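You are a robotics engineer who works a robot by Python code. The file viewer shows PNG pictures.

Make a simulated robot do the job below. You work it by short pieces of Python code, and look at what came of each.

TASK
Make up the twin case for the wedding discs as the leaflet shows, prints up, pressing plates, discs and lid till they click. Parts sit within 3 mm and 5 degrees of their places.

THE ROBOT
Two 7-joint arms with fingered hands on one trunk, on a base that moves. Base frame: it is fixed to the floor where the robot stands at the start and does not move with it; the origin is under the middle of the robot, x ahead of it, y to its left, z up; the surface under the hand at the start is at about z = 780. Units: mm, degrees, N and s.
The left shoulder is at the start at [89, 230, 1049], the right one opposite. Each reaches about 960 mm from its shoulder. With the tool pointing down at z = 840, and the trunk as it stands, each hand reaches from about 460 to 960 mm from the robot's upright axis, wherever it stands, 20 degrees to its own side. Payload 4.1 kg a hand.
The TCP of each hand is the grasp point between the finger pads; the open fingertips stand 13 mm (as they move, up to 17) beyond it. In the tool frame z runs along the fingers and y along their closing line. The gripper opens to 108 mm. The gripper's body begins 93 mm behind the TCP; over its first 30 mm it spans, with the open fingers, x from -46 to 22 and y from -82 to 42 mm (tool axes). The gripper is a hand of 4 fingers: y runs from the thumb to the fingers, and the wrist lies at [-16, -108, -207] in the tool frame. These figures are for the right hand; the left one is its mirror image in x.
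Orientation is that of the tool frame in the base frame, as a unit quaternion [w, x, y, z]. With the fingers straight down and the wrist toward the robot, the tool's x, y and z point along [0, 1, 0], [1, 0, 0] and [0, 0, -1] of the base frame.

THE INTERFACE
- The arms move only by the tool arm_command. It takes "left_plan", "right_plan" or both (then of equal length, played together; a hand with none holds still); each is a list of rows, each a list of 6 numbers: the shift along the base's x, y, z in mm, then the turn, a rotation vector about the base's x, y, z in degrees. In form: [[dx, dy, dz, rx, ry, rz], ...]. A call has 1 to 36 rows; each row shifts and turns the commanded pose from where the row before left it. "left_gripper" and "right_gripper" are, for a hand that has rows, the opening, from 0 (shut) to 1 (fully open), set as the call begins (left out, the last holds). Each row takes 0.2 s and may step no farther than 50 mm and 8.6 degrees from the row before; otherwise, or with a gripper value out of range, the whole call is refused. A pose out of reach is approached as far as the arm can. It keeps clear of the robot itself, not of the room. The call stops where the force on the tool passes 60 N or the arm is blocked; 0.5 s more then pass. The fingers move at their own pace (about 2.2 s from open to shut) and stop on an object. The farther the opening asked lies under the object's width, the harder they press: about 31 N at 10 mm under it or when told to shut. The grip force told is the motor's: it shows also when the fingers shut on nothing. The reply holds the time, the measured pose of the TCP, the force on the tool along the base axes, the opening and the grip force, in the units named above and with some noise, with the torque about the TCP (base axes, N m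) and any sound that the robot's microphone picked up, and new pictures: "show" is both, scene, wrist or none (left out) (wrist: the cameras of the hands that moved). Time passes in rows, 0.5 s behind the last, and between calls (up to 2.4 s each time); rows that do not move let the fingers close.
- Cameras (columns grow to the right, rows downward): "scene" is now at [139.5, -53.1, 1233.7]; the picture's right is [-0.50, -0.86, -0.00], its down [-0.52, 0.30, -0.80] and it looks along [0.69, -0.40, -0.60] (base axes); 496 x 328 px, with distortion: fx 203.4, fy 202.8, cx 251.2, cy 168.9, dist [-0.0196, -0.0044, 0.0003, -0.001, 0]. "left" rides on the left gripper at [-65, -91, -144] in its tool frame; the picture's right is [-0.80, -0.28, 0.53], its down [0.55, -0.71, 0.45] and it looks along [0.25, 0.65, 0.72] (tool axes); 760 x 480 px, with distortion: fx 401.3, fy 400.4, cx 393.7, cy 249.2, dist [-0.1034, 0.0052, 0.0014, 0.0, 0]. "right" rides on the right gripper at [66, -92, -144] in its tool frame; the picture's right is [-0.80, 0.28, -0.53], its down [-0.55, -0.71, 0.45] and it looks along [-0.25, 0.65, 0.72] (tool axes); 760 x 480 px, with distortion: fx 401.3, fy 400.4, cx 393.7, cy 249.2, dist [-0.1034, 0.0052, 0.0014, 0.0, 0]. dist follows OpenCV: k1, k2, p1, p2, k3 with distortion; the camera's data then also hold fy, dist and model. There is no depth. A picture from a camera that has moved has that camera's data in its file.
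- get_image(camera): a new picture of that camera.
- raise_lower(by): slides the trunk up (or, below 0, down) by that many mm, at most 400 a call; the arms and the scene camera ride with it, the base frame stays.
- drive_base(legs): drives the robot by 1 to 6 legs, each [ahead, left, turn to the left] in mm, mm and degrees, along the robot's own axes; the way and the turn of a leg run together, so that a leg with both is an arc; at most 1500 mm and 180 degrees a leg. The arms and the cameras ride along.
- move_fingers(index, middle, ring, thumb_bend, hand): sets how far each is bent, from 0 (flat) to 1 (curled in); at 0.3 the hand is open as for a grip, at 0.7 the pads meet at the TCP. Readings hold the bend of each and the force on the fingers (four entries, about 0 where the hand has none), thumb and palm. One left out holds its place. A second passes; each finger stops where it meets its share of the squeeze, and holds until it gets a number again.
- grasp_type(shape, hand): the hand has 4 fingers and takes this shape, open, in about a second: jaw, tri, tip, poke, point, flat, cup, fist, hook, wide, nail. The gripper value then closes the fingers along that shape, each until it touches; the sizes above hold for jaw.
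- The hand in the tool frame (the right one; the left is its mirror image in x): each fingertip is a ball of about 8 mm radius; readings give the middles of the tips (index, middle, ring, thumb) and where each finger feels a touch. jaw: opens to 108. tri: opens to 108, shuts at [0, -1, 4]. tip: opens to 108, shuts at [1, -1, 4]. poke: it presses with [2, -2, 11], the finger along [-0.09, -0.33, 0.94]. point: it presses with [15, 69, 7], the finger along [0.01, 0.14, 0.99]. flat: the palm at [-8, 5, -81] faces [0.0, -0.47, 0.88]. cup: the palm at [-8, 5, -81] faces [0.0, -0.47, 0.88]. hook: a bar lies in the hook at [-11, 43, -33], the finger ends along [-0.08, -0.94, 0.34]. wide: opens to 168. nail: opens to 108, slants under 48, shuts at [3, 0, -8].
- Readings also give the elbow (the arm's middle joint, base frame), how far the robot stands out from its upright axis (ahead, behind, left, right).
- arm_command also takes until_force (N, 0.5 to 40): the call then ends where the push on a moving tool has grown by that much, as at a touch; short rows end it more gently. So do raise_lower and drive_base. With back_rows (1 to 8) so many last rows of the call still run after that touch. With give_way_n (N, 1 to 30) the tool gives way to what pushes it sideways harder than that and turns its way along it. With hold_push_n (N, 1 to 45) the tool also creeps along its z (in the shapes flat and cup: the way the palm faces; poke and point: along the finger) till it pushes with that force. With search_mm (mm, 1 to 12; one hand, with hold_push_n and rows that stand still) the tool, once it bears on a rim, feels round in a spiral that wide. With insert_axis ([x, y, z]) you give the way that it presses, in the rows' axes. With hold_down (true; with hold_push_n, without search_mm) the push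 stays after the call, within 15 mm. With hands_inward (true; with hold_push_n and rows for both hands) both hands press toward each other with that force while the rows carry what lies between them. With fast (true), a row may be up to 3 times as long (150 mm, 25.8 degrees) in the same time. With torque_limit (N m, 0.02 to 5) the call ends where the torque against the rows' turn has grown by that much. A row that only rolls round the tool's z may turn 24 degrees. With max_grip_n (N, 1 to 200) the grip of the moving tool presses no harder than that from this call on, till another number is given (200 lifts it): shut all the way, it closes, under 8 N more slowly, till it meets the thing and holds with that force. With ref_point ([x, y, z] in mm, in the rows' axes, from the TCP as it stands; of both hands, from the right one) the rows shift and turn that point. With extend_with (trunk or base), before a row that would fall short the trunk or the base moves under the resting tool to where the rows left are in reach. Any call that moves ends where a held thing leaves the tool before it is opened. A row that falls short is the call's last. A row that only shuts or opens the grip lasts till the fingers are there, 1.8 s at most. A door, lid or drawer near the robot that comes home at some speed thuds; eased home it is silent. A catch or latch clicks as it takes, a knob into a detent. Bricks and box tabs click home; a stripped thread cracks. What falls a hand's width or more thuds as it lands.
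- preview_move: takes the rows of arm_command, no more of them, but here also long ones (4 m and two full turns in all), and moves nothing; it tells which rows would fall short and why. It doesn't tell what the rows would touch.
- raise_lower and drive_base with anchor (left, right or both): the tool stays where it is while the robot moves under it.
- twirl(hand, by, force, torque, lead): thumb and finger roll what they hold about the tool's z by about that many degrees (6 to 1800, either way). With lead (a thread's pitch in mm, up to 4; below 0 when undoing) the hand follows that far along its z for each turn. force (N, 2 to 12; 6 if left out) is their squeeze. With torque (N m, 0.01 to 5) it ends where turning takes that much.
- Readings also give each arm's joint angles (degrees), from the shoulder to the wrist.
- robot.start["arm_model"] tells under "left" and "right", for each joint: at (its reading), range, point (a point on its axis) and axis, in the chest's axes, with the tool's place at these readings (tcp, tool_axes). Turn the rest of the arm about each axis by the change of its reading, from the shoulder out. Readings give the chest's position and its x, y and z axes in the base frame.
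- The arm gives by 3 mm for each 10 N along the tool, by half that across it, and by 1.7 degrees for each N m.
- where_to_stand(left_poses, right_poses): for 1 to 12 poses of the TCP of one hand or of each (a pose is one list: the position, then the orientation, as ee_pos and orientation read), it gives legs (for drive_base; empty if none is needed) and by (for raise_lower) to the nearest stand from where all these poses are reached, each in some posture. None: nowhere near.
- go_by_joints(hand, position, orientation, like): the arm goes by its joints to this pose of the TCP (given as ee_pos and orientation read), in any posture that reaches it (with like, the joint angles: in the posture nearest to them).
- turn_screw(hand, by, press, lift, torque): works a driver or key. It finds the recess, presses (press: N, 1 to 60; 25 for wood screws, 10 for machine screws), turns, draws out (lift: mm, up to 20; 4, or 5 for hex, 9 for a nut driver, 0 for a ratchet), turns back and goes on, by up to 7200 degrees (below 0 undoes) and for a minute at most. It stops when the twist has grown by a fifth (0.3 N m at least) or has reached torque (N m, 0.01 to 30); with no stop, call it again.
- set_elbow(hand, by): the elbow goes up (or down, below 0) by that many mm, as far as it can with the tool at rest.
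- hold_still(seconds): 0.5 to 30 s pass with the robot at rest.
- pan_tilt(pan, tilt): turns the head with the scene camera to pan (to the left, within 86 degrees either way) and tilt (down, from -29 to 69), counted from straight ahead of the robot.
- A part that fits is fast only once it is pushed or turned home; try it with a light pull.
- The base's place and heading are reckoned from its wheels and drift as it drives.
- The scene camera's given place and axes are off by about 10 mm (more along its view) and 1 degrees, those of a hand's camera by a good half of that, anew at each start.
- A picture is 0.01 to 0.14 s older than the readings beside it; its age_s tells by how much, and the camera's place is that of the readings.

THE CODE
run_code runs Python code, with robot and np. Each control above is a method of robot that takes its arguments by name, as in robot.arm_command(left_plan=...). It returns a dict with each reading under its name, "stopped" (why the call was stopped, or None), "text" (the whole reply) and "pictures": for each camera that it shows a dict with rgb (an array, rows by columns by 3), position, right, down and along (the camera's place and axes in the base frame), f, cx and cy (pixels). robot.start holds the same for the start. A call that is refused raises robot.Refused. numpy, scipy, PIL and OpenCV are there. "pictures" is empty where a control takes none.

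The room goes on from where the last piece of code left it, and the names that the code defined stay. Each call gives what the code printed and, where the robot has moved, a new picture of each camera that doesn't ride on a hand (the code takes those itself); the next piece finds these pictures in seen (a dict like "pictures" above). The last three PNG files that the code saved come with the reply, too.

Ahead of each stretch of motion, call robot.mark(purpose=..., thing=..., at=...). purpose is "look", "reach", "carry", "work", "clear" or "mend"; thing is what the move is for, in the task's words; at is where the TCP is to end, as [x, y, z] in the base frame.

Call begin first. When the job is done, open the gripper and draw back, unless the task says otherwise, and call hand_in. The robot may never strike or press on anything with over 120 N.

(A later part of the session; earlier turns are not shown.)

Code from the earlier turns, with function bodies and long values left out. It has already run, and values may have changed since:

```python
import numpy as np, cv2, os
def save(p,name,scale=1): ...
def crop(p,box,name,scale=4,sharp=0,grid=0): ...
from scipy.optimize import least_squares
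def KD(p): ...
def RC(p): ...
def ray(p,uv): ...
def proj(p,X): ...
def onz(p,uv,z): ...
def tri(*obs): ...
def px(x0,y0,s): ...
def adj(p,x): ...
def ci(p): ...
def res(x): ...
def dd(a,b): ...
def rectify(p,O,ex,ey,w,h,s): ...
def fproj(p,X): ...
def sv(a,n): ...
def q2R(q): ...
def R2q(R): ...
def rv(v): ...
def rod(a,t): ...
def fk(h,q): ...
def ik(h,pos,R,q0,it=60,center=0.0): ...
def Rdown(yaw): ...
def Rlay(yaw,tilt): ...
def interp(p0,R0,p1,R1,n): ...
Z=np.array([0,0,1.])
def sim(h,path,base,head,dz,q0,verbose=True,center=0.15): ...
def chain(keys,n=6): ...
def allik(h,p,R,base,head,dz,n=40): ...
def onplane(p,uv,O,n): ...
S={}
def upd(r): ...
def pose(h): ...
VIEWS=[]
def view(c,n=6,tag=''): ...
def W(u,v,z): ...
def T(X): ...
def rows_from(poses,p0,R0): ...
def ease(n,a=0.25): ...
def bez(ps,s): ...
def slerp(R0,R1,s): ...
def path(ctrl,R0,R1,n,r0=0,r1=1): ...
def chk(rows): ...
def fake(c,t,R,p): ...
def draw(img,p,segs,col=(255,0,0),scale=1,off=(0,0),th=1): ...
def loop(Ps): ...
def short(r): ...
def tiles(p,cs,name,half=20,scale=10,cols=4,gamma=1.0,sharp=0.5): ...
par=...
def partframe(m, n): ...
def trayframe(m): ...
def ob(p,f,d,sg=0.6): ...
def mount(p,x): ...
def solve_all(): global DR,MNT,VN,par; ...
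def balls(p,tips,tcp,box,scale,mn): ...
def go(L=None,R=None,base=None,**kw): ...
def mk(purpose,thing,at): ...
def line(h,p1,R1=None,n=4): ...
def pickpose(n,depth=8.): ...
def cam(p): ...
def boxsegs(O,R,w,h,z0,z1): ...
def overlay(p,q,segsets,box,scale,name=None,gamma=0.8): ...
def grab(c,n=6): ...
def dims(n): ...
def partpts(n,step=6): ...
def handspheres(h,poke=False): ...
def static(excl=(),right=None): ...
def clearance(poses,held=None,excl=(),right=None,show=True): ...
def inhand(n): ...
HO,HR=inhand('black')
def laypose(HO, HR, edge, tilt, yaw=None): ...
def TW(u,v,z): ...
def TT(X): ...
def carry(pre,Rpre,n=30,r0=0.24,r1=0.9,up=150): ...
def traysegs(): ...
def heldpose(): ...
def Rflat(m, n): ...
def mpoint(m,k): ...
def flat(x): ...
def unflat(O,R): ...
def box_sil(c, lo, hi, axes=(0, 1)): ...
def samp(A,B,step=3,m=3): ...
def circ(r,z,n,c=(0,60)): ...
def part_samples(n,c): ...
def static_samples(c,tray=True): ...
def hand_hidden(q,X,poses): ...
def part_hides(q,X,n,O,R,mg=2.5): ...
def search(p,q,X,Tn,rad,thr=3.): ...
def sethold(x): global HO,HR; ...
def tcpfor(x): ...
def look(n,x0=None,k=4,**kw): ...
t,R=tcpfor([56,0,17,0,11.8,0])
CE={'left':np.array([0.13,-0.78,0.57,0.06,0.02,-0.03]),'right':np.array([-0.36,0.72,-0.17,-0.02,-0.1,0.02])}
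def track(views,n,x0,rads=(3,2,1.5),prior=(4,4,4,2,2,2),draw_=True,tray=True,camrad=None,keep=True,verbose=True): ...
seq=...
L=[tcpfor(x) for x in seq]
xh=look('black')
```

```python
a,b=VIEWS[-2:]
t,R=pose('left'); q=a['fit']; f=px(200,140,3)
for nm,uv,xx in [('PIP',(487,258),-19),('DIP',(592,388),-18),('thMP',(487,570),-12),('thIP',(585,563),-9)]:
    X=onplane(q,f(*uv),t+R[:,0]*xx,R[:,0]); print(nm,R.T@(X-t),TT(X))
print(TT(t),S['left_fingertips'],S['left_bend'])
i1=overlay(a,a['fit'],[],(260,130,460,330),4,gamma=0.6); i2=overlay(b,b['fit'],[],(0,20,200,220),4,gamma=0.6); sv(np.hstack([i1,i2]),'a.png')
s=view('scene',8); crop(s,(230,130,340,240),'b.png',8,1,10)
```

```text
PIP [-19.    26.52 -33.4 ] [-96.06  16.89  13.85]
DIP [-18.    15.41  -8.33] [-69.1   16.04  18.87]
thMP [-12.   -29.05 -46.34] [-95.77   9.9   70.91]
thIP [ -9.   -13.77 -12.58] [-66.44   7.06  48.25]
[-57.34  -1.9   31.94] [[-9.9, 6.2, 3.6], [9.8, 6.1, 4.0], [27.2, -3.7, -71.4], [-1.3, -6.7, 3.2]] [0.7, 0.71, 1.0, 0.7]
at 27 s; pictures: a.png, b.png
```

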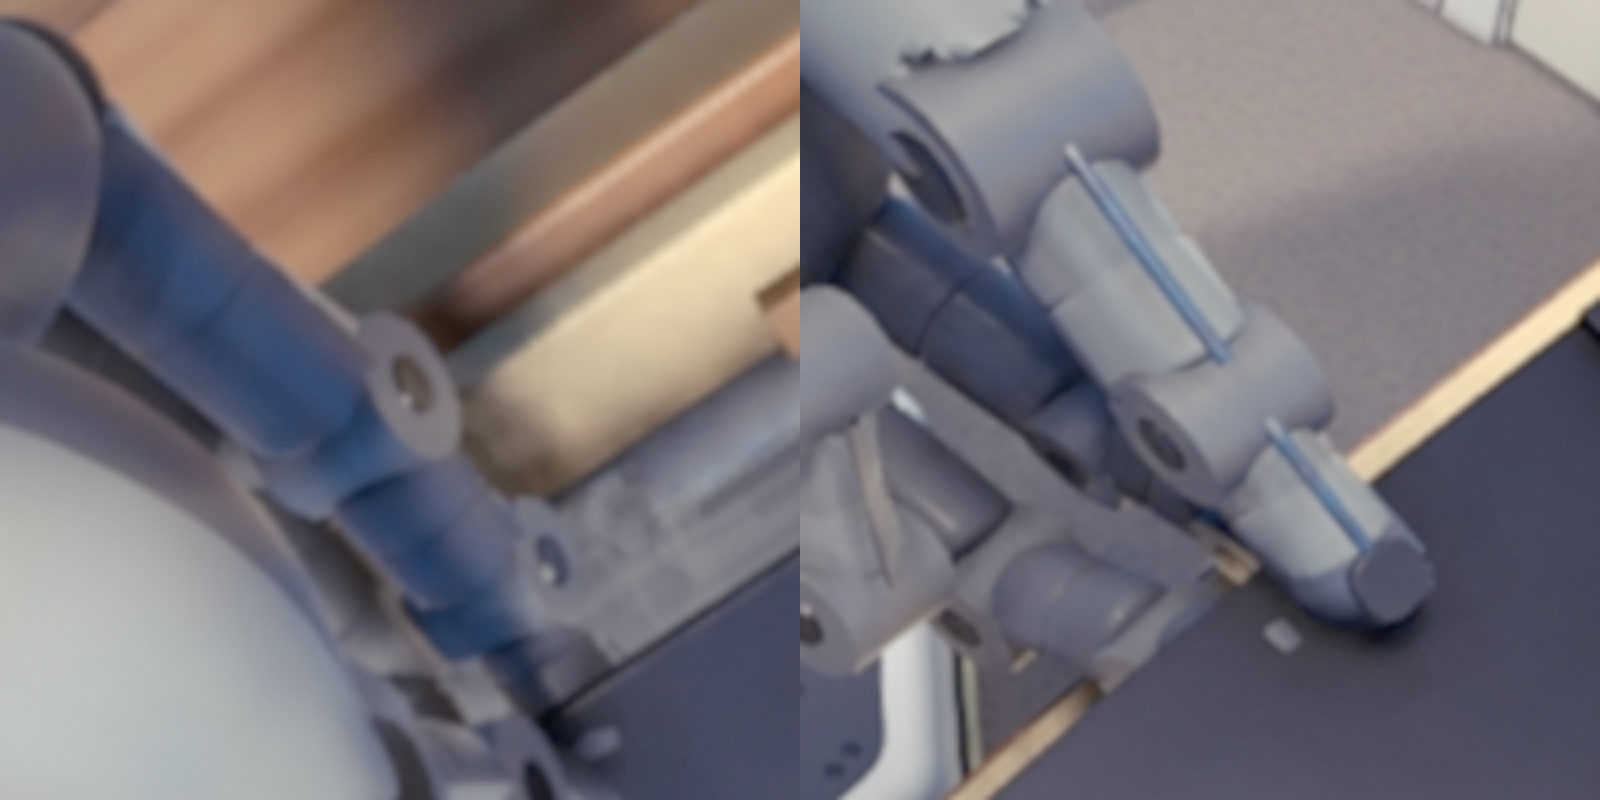

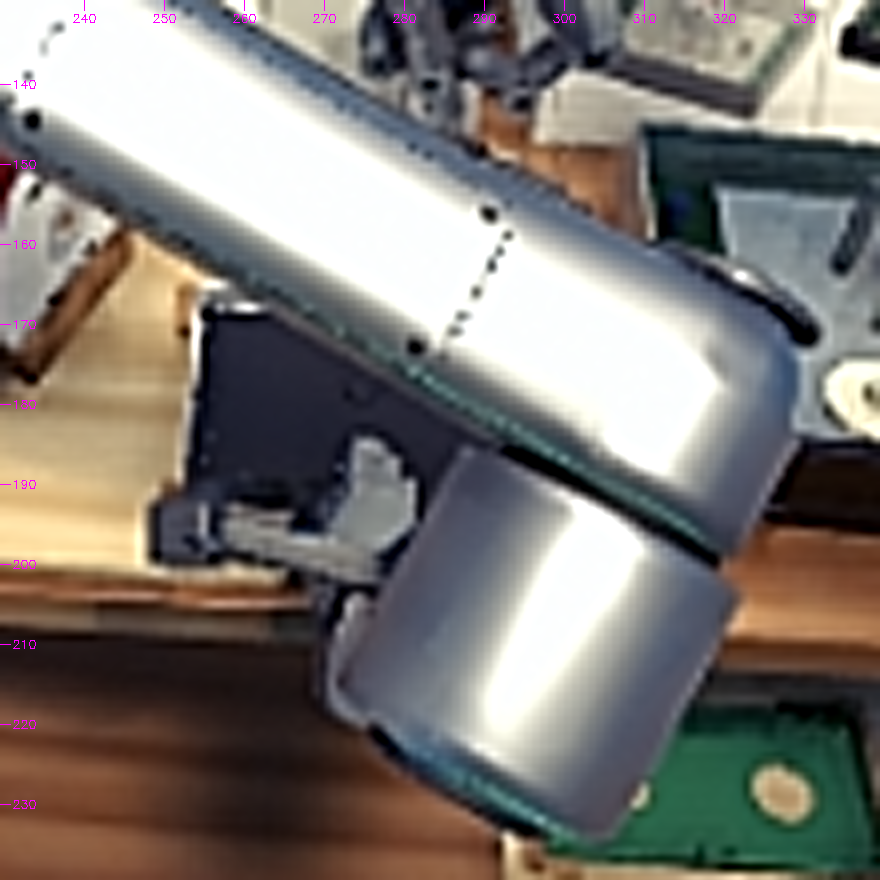

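```python
t,R=tcpfor([58,0,2.8,0,15.4,0]); print(TT(t)); mk('carry','black plate',t)
r=go(line('left',t,R,4)+[(t,R)]*2); print('pred',unflat(*heldpose()))
xh=look('black')
```

```text
[-53.55  -2.13  33.98]
t 29.0 stopped: None
left uvz [ 556.2  -351.01  827.4 ] F [0.4, 0.6, 0.1] M [0.02, 0.0, 0.0] gap 0.0 15.2 [8.2, 6.7, 0.1, 0.0, 14.9, 0.1] q [93.6, 18.9, -95.1, 103.1, -127.4, 79.0, 113.3]
right uvz [ 694.93 -383.09  879.8 ] F [0.0, -0.1, 0.5] M [0.02, -0.04, 0.03] gap 0.2 0.0 [0.0, 0.1, 0.0, 0.0, 0.1, 0.1] q [62.7, 35.3, -40.1, 81.8, 90.7, -80.7, -40.0]
>> left joints allow a turn about the tool's z of: [100.0, -50.0]
left_touch [[-10.1, 0.3, 4.2], [9.3, 0.9, 3.7], None, [-0.4, -0.6, 3.5]]
pred [57.29  0.71  4.06  0.36 15.35  0.04]
pose u,v,z,yaw,tilt,roll [57.07  0.4   2.68  0.29 15.99 -0.24] cams [[-0.12, 0.25, 0.93, 0.0, -0.18, 0.03], [-0.43, 0.48, 0.05, -0.0, -0.07, -0.0]]
n, median err, inliers [(94, 0.18, 78), (173, 0.24, 147), (115, 0.14, 115), (223, 0.18, 188)]
at 29 s; pictures: scene, a.png, b.png
```

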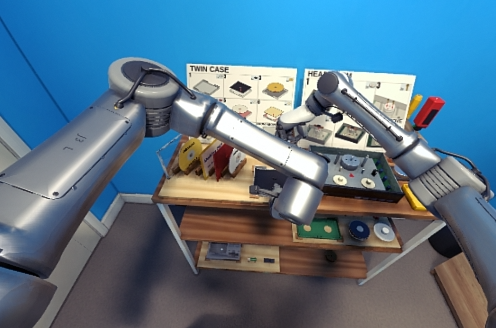

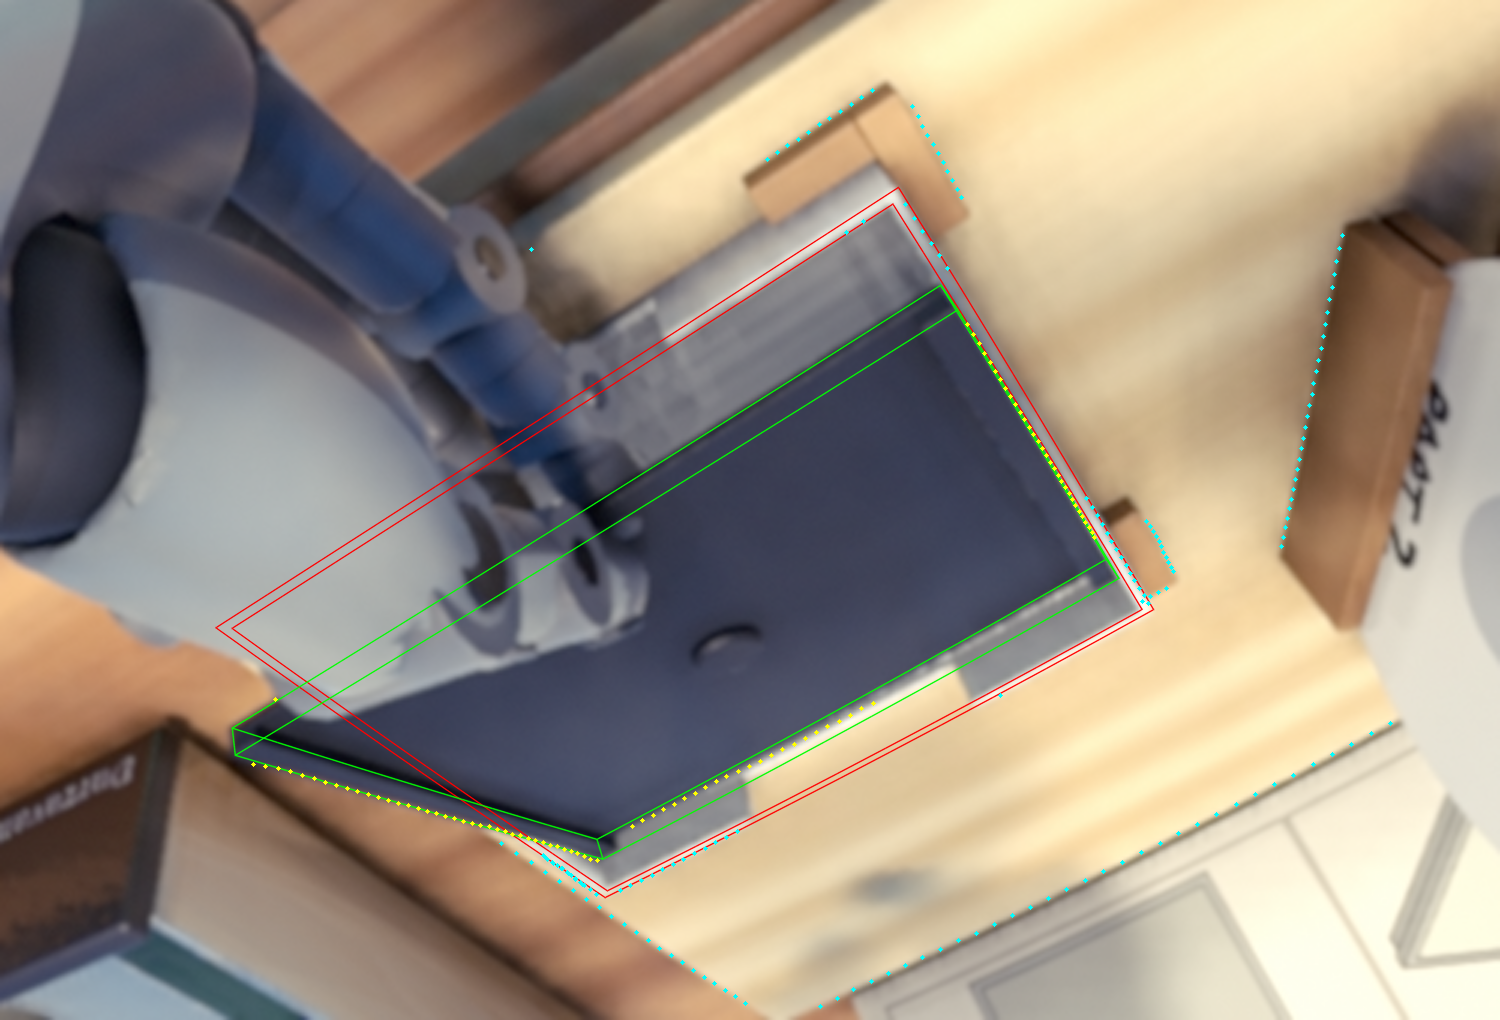

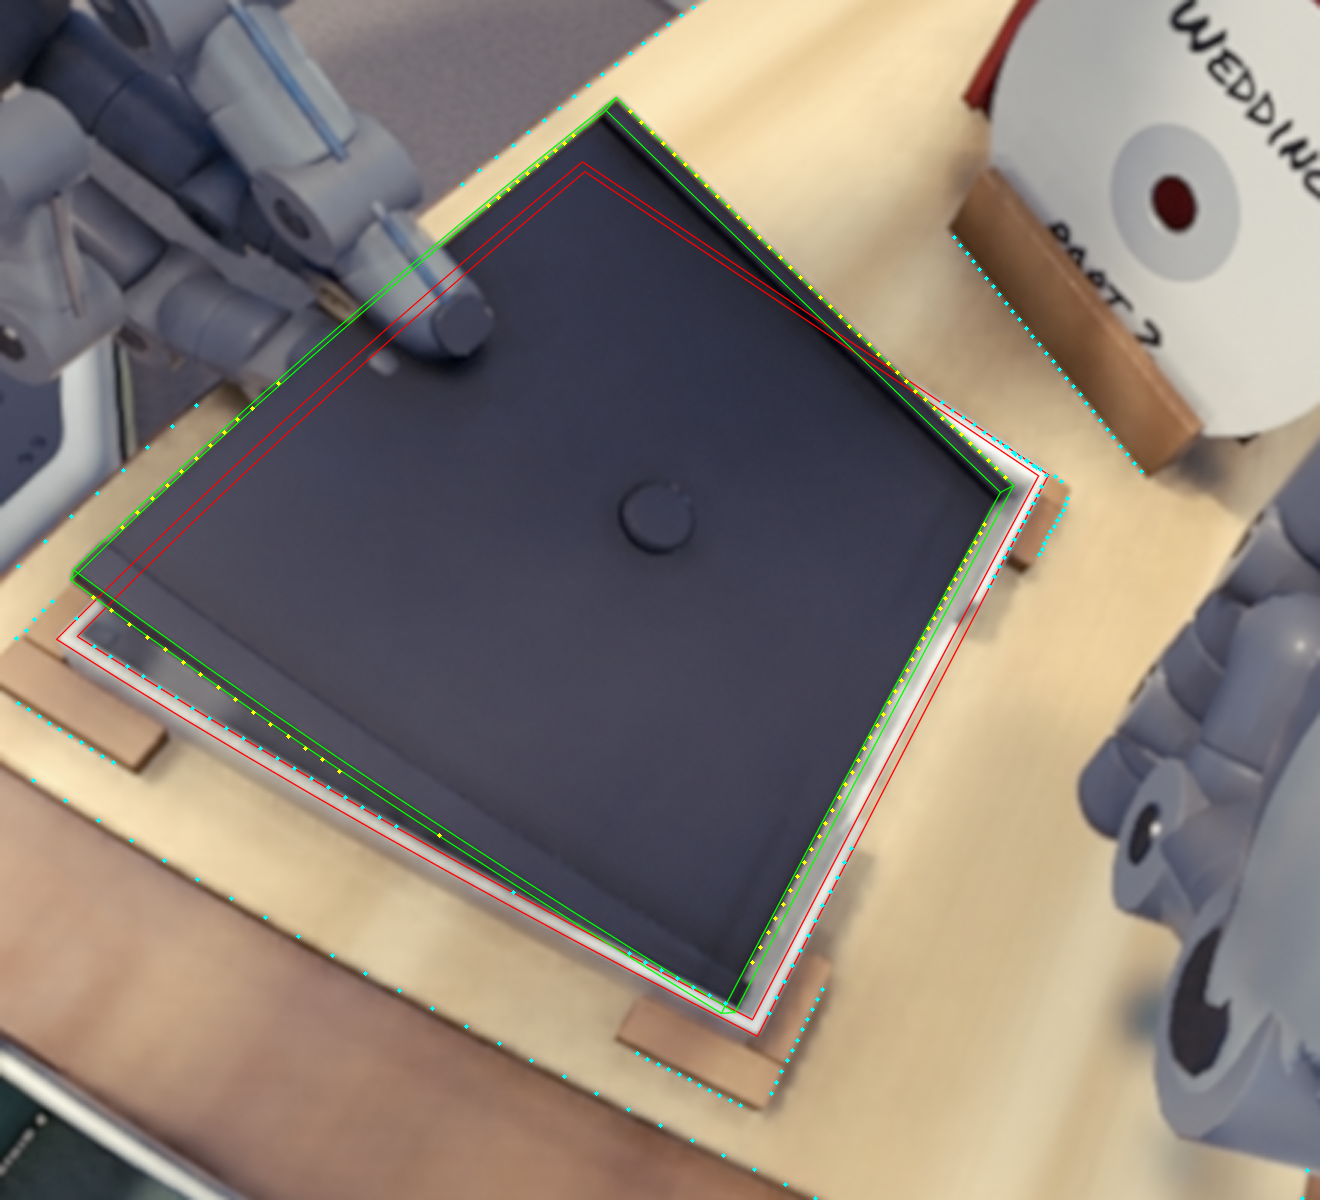

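```python
sethold(xh)
RP=Rdown(par['tyaw']+90); TIP=np.array([3.3,-0.9,10.5])
def pokeat(u,v,z,R=None):
    R=RP if R is None else R
    return TW(u,v,z)-R@TIP,R
t,R=tcpfor([60.6,0.0,2.3,0,15.8,0])
pr,Rr=pose('right'); g,_=pokeat(48,1.5,12)
mk('carry','black plate',t)
r=go(line('left',t,R,6),path([pr,g+Z*35,g],Rr,RP,6)); print('pred',unflat(*heldpose()))
xh=look('black')
```

```text
t 31.3 stopped: None
left uvz [ 559.31 -349.86  828.3 ] F [-2.8, -1.0, -0.5] M [0.01, 0.01, 0.02] gap 0.0 14.8 [9.3, 6.5, 0.1, 0.1, 15.3, 0.1] q [93.5, 19.0, -95.3, 102.9, -127.8, 78.9, 113.1]
right uvz [ 664.19 -345.26  816.2 ] F [-0.4, 0.3, -0.3] M [-0.02, 0.0, 0.0] gap 0.2 0.1 [0.0, 0.1, 0.1, 0.1, 0.0, 0.0] q [57.0, 32.3, -43.7, 87.3, 84.8, -75.4, -36.7]
>> left joints allow a turn about the tool's z of: [100.0, -60.0]
>> right joints allow a turn about the tool's z of: [60.0, -70.0]
left_touch [[-9.4, 1.1, 4.3], [9.1, 0.6, 3.4], None, [-0.5, -1.3, 2.6]]
pred [60.45  1.35  4.5   0.2  15.52 -0.2 ]
pose u,v,z,yaw,tilt,roll [59.53  0.73  2.48 -0.12 16.2   0.06] cams [[-0.4, 0.26, 0.7, 0.09, -0.04, -0.03], [-0.71, 0.32, -0.39, -0.01, -0.04, -0.09]]
n, median err, inliers [(113, 0.09, 107), (168, 0.22, 137), (99, 0.13, 84), (97, 0.14, 83)]
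at 31 s; pictures: scene, a.png, b.png
```

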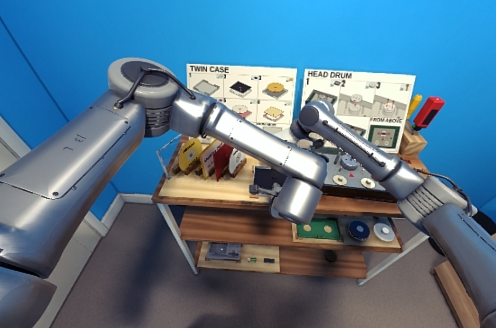

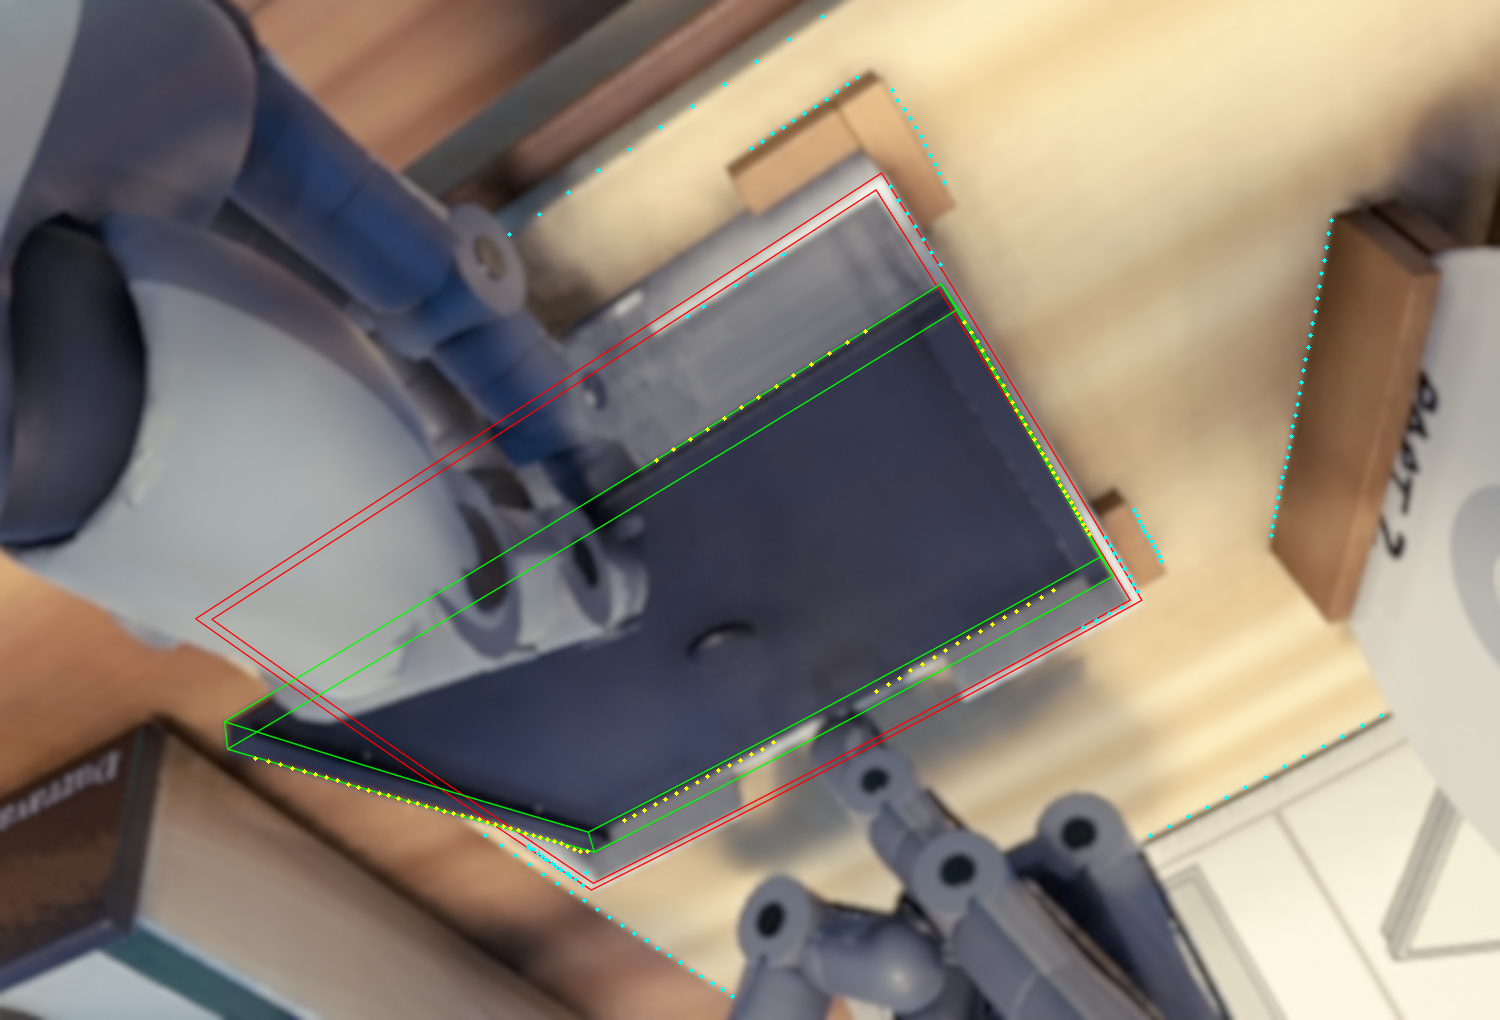

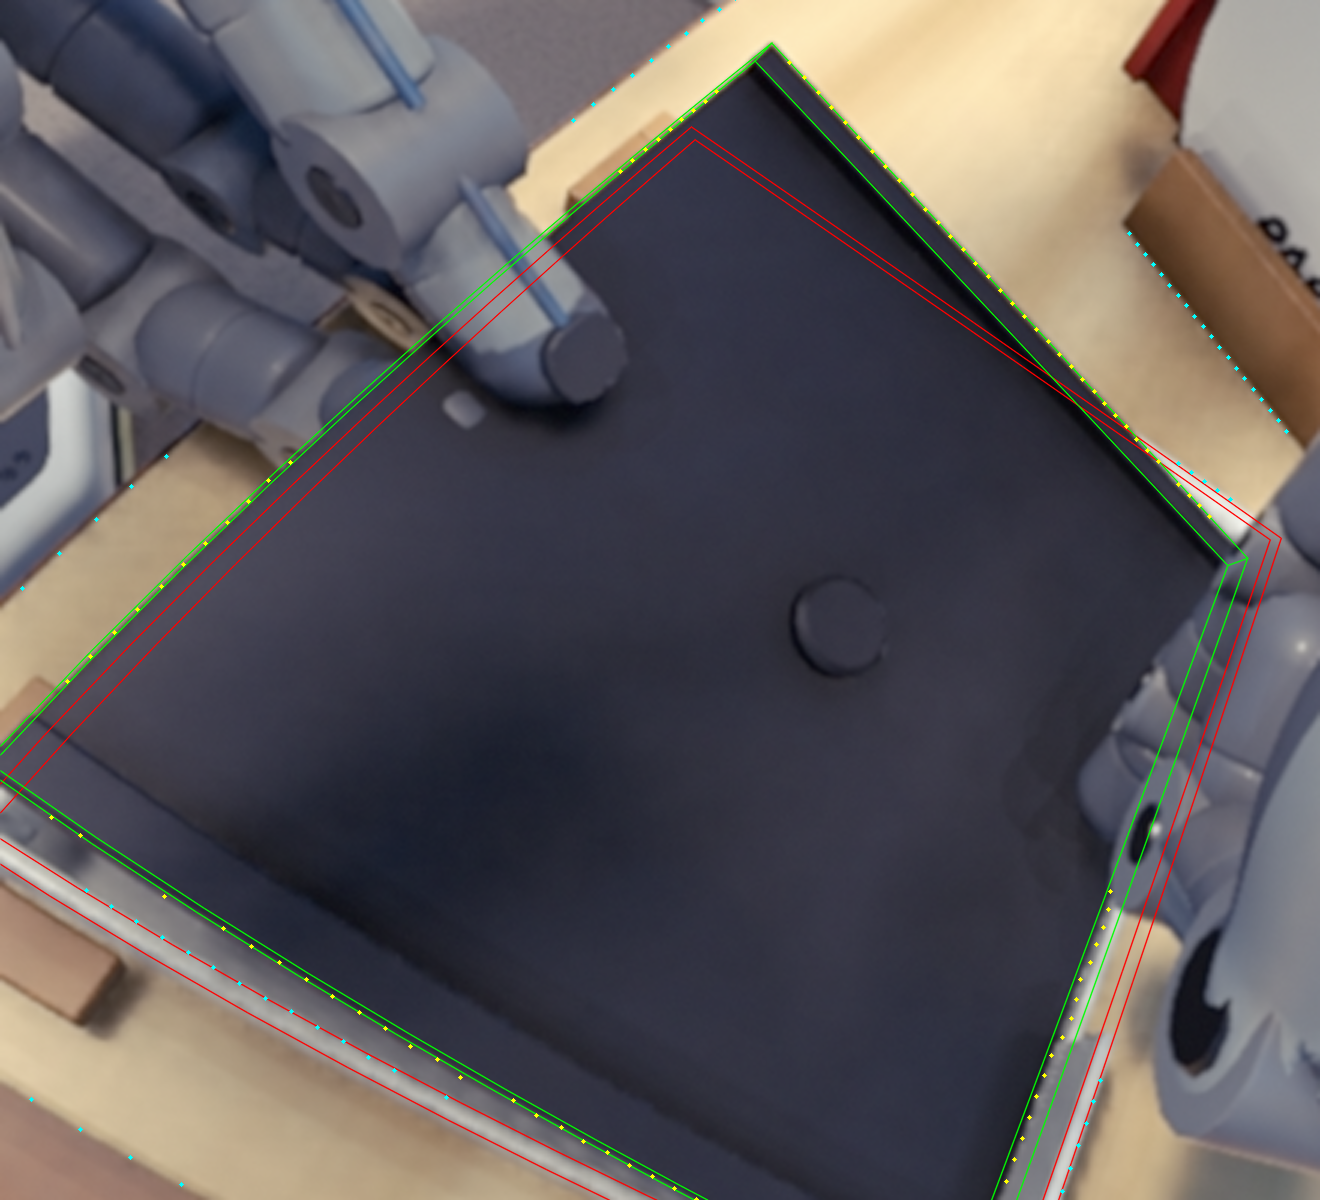

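```python
mk('work','black plate',pokeat(48,0,7)[0])
r=upd(robot.arm_command(right_plan=[[0,0,-2,0,0,0],[0,0,-1.5,0,0,0]]+[[0]*6]*4,hold_push_n=3,hold_down=True)); short(r)
print(TT(pose('right')[0]+pose('right')[1]@TIP),S['right_fingertips'][0])
mk('clear','black plate',pose('left')[0])
r=upd(robot.move_fingers(thumb_bend=0.62,hand='left')); short(r); print(S['left_fingertips'])
xh=look('black',x0=xh)
```

```text
t 32.7 stopped: None
left uvz [ 559.21 -349.89  828.1 ] F [-2.6, 0.6, 0.0] M [-0.03, 0.03, 0.02] gap 0.0 14.9 [9.3, 6.5, 0.1, 0.0, 15.1, 0.1] q [93.5, 19.0, -95.3, 102.8, -127.8, 78.8, 113.0]
right uvz [ 664.22 -345.77  811.5 ] F [0.2, 1.4, 4.4] M [0.02, -0.01, 0.0] gap 0.2 0.0 [4.2, 0.1, 0.0, 0.0, 0.0, 0.0] q [56.6, 32.2, -43.8, 86.9, 84.6, -75.1, -37.2]
>> right joints allow a turn about the tool's z of: [70.0, -70.0]
left_touch [[-10.5, 1.1, 4.0], [8.6, 0.9, 4.3], None, [-0.7, -0.9, 2.7]]
right_touch [[5.8, 2.5, 12.6], None, None, None]
[50.47  1.72  8.74] [2.0, -0.6, 2.4]
t 34.0 stopped: None
left uvz [ 560.28 -350.01  828.  ] F [0.5, 0.1, -0.3] M [0.01, 0.03, 0.02] gap 10.8 0.2 [0.2, 0.2, 0.1, 0.0, 0.1, 0.0] q [93.5, 19.1, -95.3, 102.8, -127.9, 78.8, 113.0]
right uvz [ 664.64 -345.76  811.5 ] F [0.0, -1.6, 2.9] M [-0.05, 0.02, -0.01] gap 0.2 0.1 [2.3, 0.1, 0.0, 0.0, 0.0, 0.0] q [56.7, 32.2, -43.8, 86.9, 84.6, -75.1, -37.1]
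right_touch [[4.5, 4.2, 11.8], None, None, None]
[[-10.0, 5.1, 5.4], [9.6, 6.6, 4.0], [27.2, -3.7, -71.4], [-0.1, -17.5, 2.1]]
pose u,v,z,yaw,tilt,roll [59.26  0.83  2.05 -0.1  17.16  0.19] cams [[0.05, 0.01, 1.74, 0.04, -0.14, -0.09], [-0.27, -0.33, 0.08, -0.0, -0.12, -0.14]]
n, median err, inliers [(106, 0.1, 97), (192, 0.31, 145), (100, 0.1, 90), (95, 0.18, 81)]
at 34 s; pictures: scene, a.png, b.png
```

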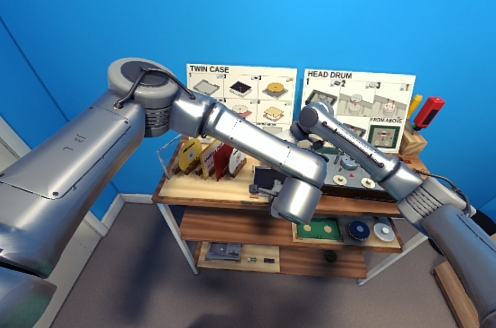

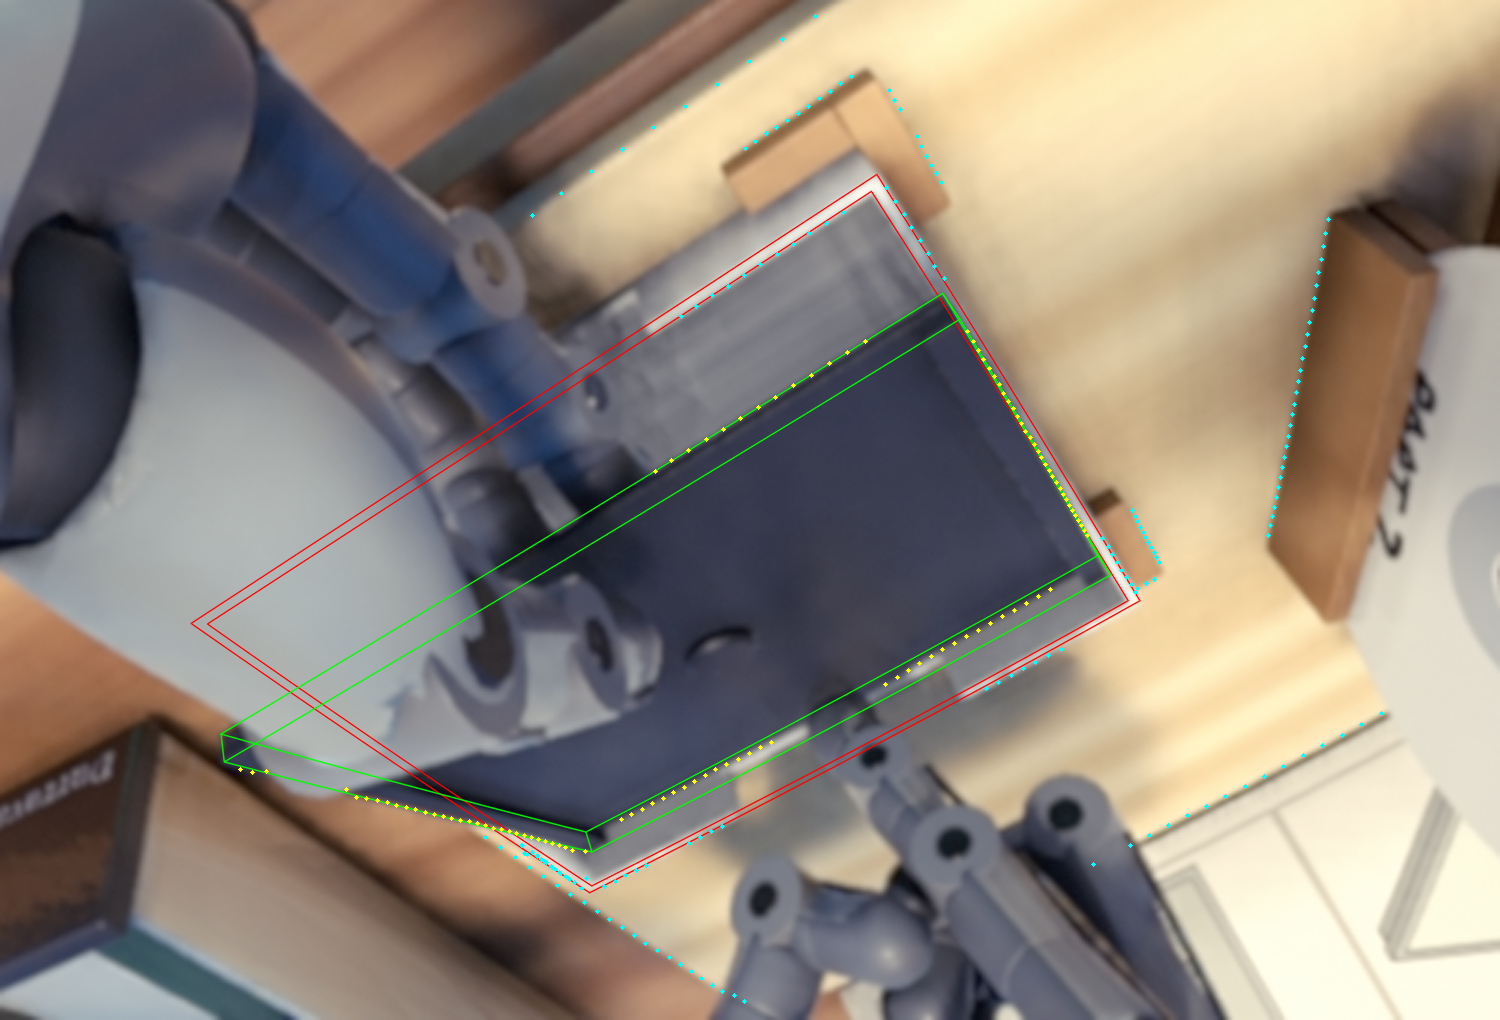

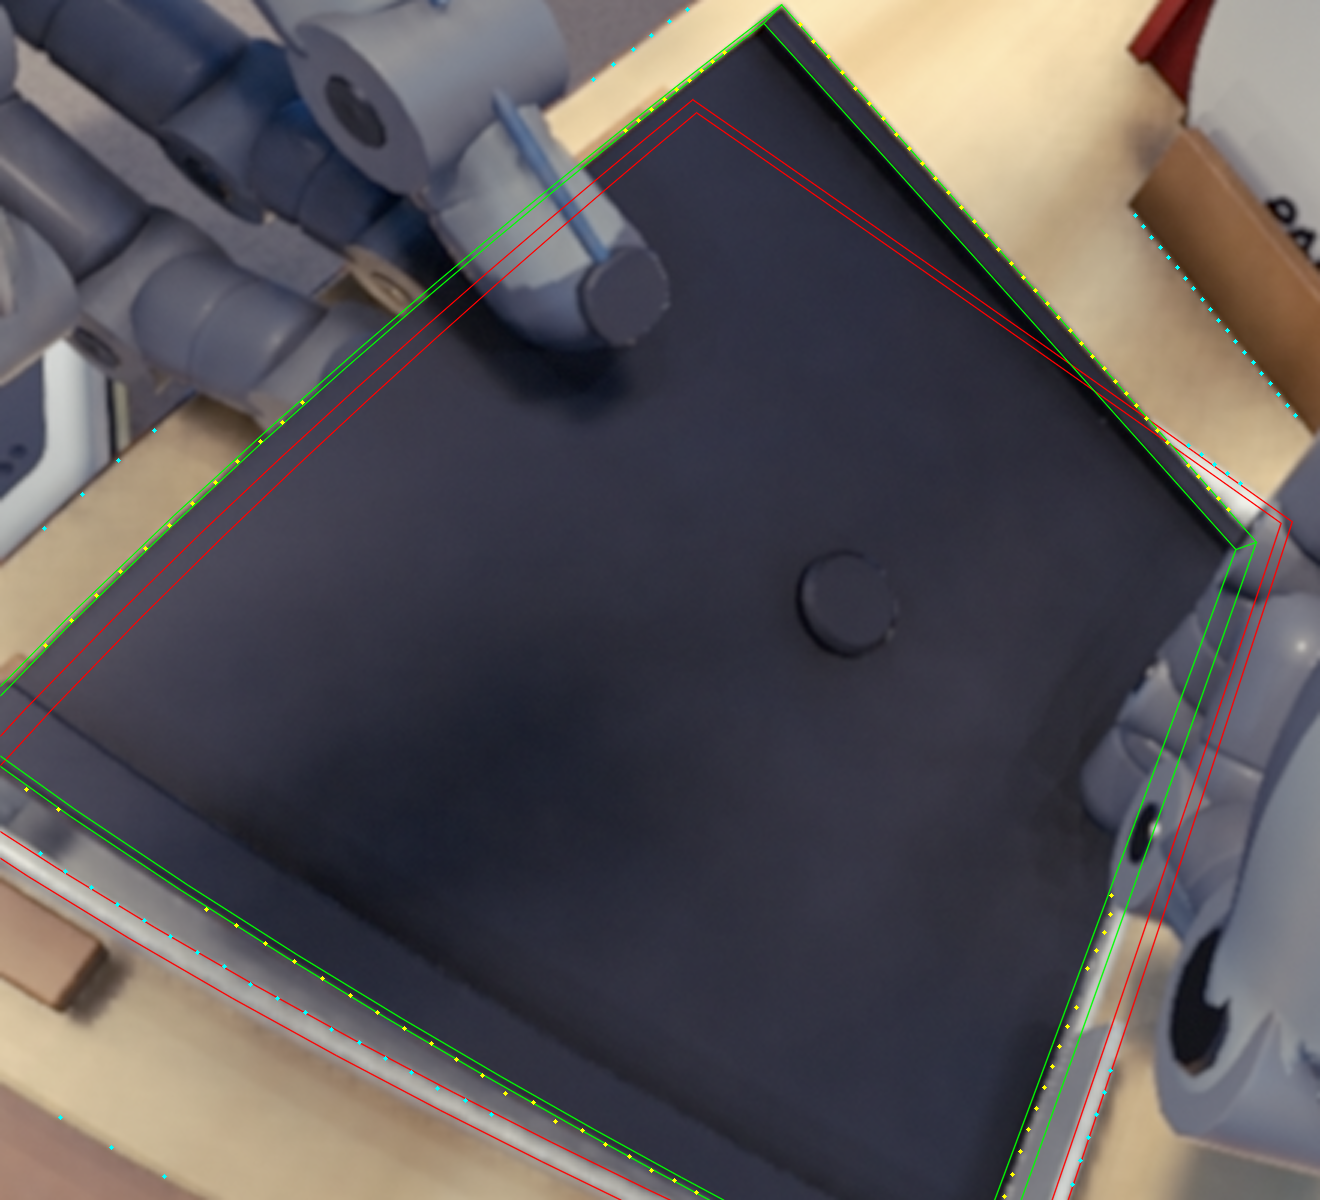

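```python
def tdir(u,v,z): return trayframe(par)[1]@np.array([u,v,z])
def withdraw(dv=0,drop=1.0):
    t,R=pose('left')
    offs=[(-2,1),(-5,3),(-8,5),(-11,6.5),(-14,8),(-17,9),(-20,9.5),(-24,10),(-30,9.5),(-38,7),(-46,3)]
    return [(t+tdir(u,dv*min(1,-u/8),-d*drop),R) for u,d in offs]
L=withdraw(-0.7); mk('clear','black plate',L[-1][0])
r=go(L)
xh=look('black',x0=np.array([60,0.3,2.3,0,0,0]))
```

```text
t 36.8 stopped: None
left uvz [ 515.78 -349.31  825.2 ] F [0.0, 0.3, 0.2] M [0.0, 0.04, -0.02] gap 12.7 0.1 [0.0, 0.1, 0.0, 0.0, 0.0, 0.0] q [93.0, 16.6, -95.4, 108.4, -129.1, 83.9, 119.3]
right uvz [ 663.28 -345.71  809.5 ] F [0.2, 0.4, 2.6] M [0.01, 0.01, 0.03] gap 0.2 0.1 [2.7, 0.0, 0.0, 0.0, 0.0, 0.0] q [56.2, 32.0, -44.0, 86.6, 84.4, -74.7, -37.7]
>> left joints allow a turn about the tool's z of: [90.0, -50.0]
right_touch [[5.7, 4.6, 12.3], None, None, None]
pose u,v,z,yaw,tilt,roll [59.73 -0.28  2.4  -0.64  0.89 -0.71] cams [[0.18, 1.18, 1.68, 0.02, -0.04, -0.06], [-0.92, 0.09, 0.06, 0.05, 0.03, -0.08]]
n, median err, inliers [(86, 0.29, 71), (225, 0.34, 136), (58, 0.14, 49), (138, 0.13, 119)]
at 37 s; pictures: scene, a.png, b.png
```

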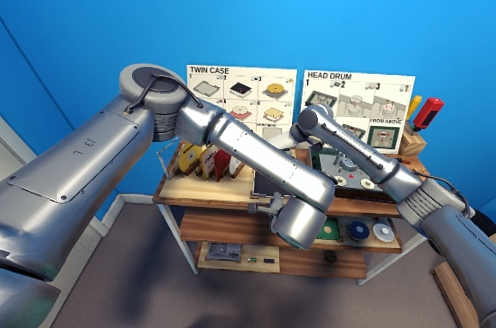

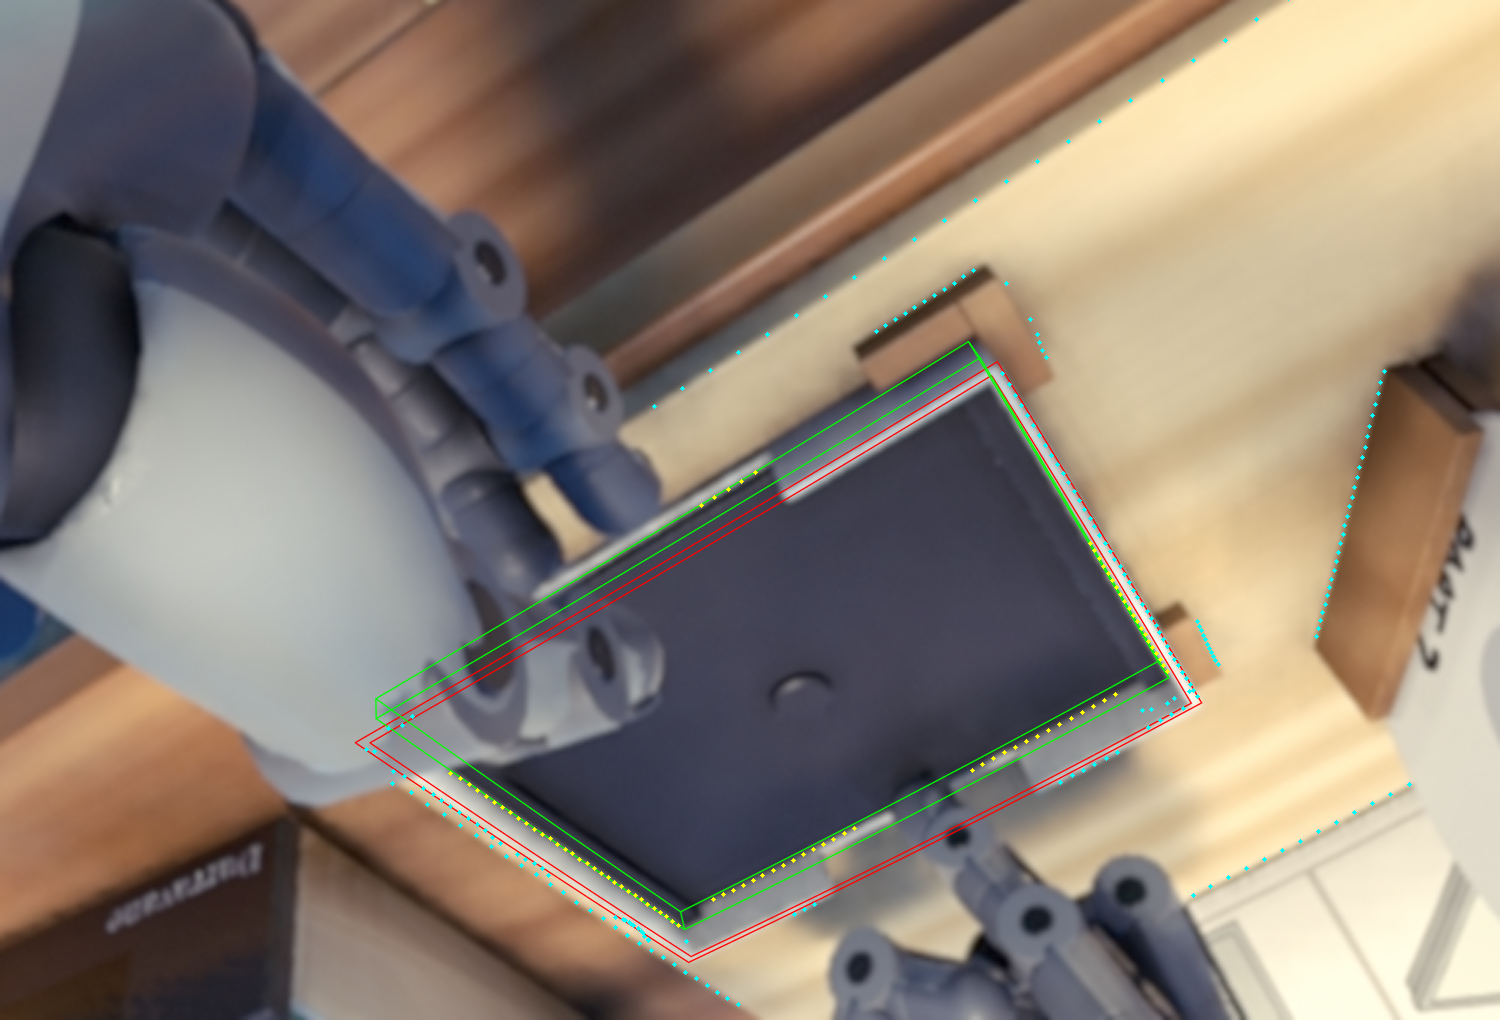

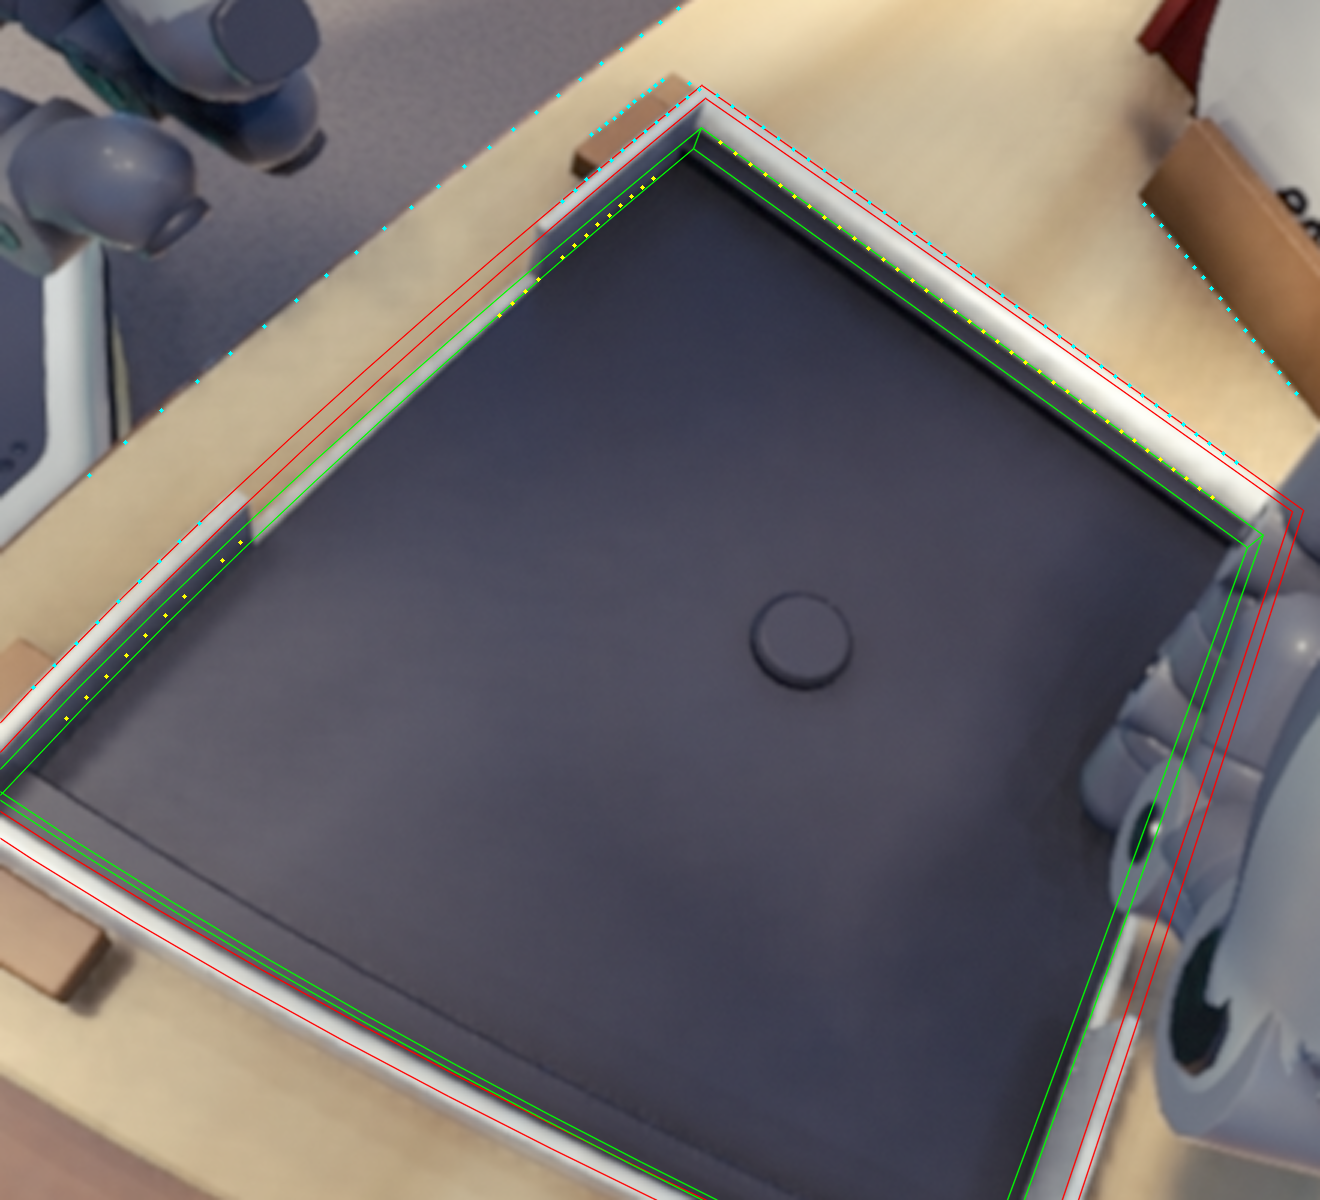

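```python
TIP=np.array([3.5,1.5,11.8])
def hop(u,v,z,h=10,n=5,R=None):
    pr,Rr=pose('right'); g,Rg_=pokeat(u,v,z,R); return path([pr,pr+Z*h*1.3,g+Z*h*1.0,g],Rr,Rg_,n)
def press(F,depth=14,step=1.0):
    n=int(depth/step); r=upd(robot.arm_command(right_plan=[[0,0,-step,0,0,0]]*n,until_force=F)); short(r)
    t,R=pose('right'); print('tip',TT(t+R@TIP),S['right_fingertips'][0]); return r
mk('work','black plate',pokeat(0,0,6)[0])
r=go(R=hop(0,0,10))
r=press(18,16)
```

```text
t 38.1 stopped: None
left uvz [ 515.93 -349.48  825.1 ] F [0.6, 0.1, -0.1] M [-0.02, 0.04, -0.05] gap 12.7 0.0 [0.1, 0.1, 0.0, 0.1, 0.0, 0.0] q [93.0, 16.7, -95.3, 108.5, -129.1, 83.8, 119.3]
right uvz [ 615.2  -349.79  810.7 ] F [0.3, -0.5, -0.7] M [0.03, -0.01, -0.01] gap 0.2 0.0 [0.1, 0.0, 0.0, 0.0, 0.0, 0.0] q [51.7, 36.0, -43.9, 99.8, 81.6, -74.4, -29.9]
>> right joints allow a turn about the tool's z of: [60.0, -150.0]
t 41.0 stopped: stopped in row 12 (right hand): the force on the tool changed by as much as was asked; the commanded pose now lies on the row's line, as far along as the tool got
left uvz [ 515.83 -349.5   825.2 ] F [0.0, -0.5, 0.4] M [0.01, 0.0, 0.0] gap 12.7 0.0 [0.0, 0.0, 0.1, 0.0, 0.1, 0.0] q [93.0, 16.7, -95.3, 108.4, -129.0, 83.8, 119.2]
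right uvz [ 615.17 -349.7   810.9 ] F [0.1, 0.4, 4.8] M [0.02, 0.01, 0.04] gap 0.2 0.2 [4.1, 0.1, 0.1, 0.0, 0.0, 0.0] q [51.6, 35.9, -43.9, 99.5, 81.7, -74.3, -30.2]
>> right joints allow a turn about the tool's z of: [60.0, -150.0]
>> heard: snap
>> stopped in row 12 (right hand): the force on the tool changed by as much as was asked; the commanded pose now lies on the row's line, as far along as the tool got
right_touch [[6.1, 4.4, 11.6], None, None, None]
tip [1.22 0.42 6.84] [3.1, 1.0, 3.0]
at 41 s; pictures: scene
```

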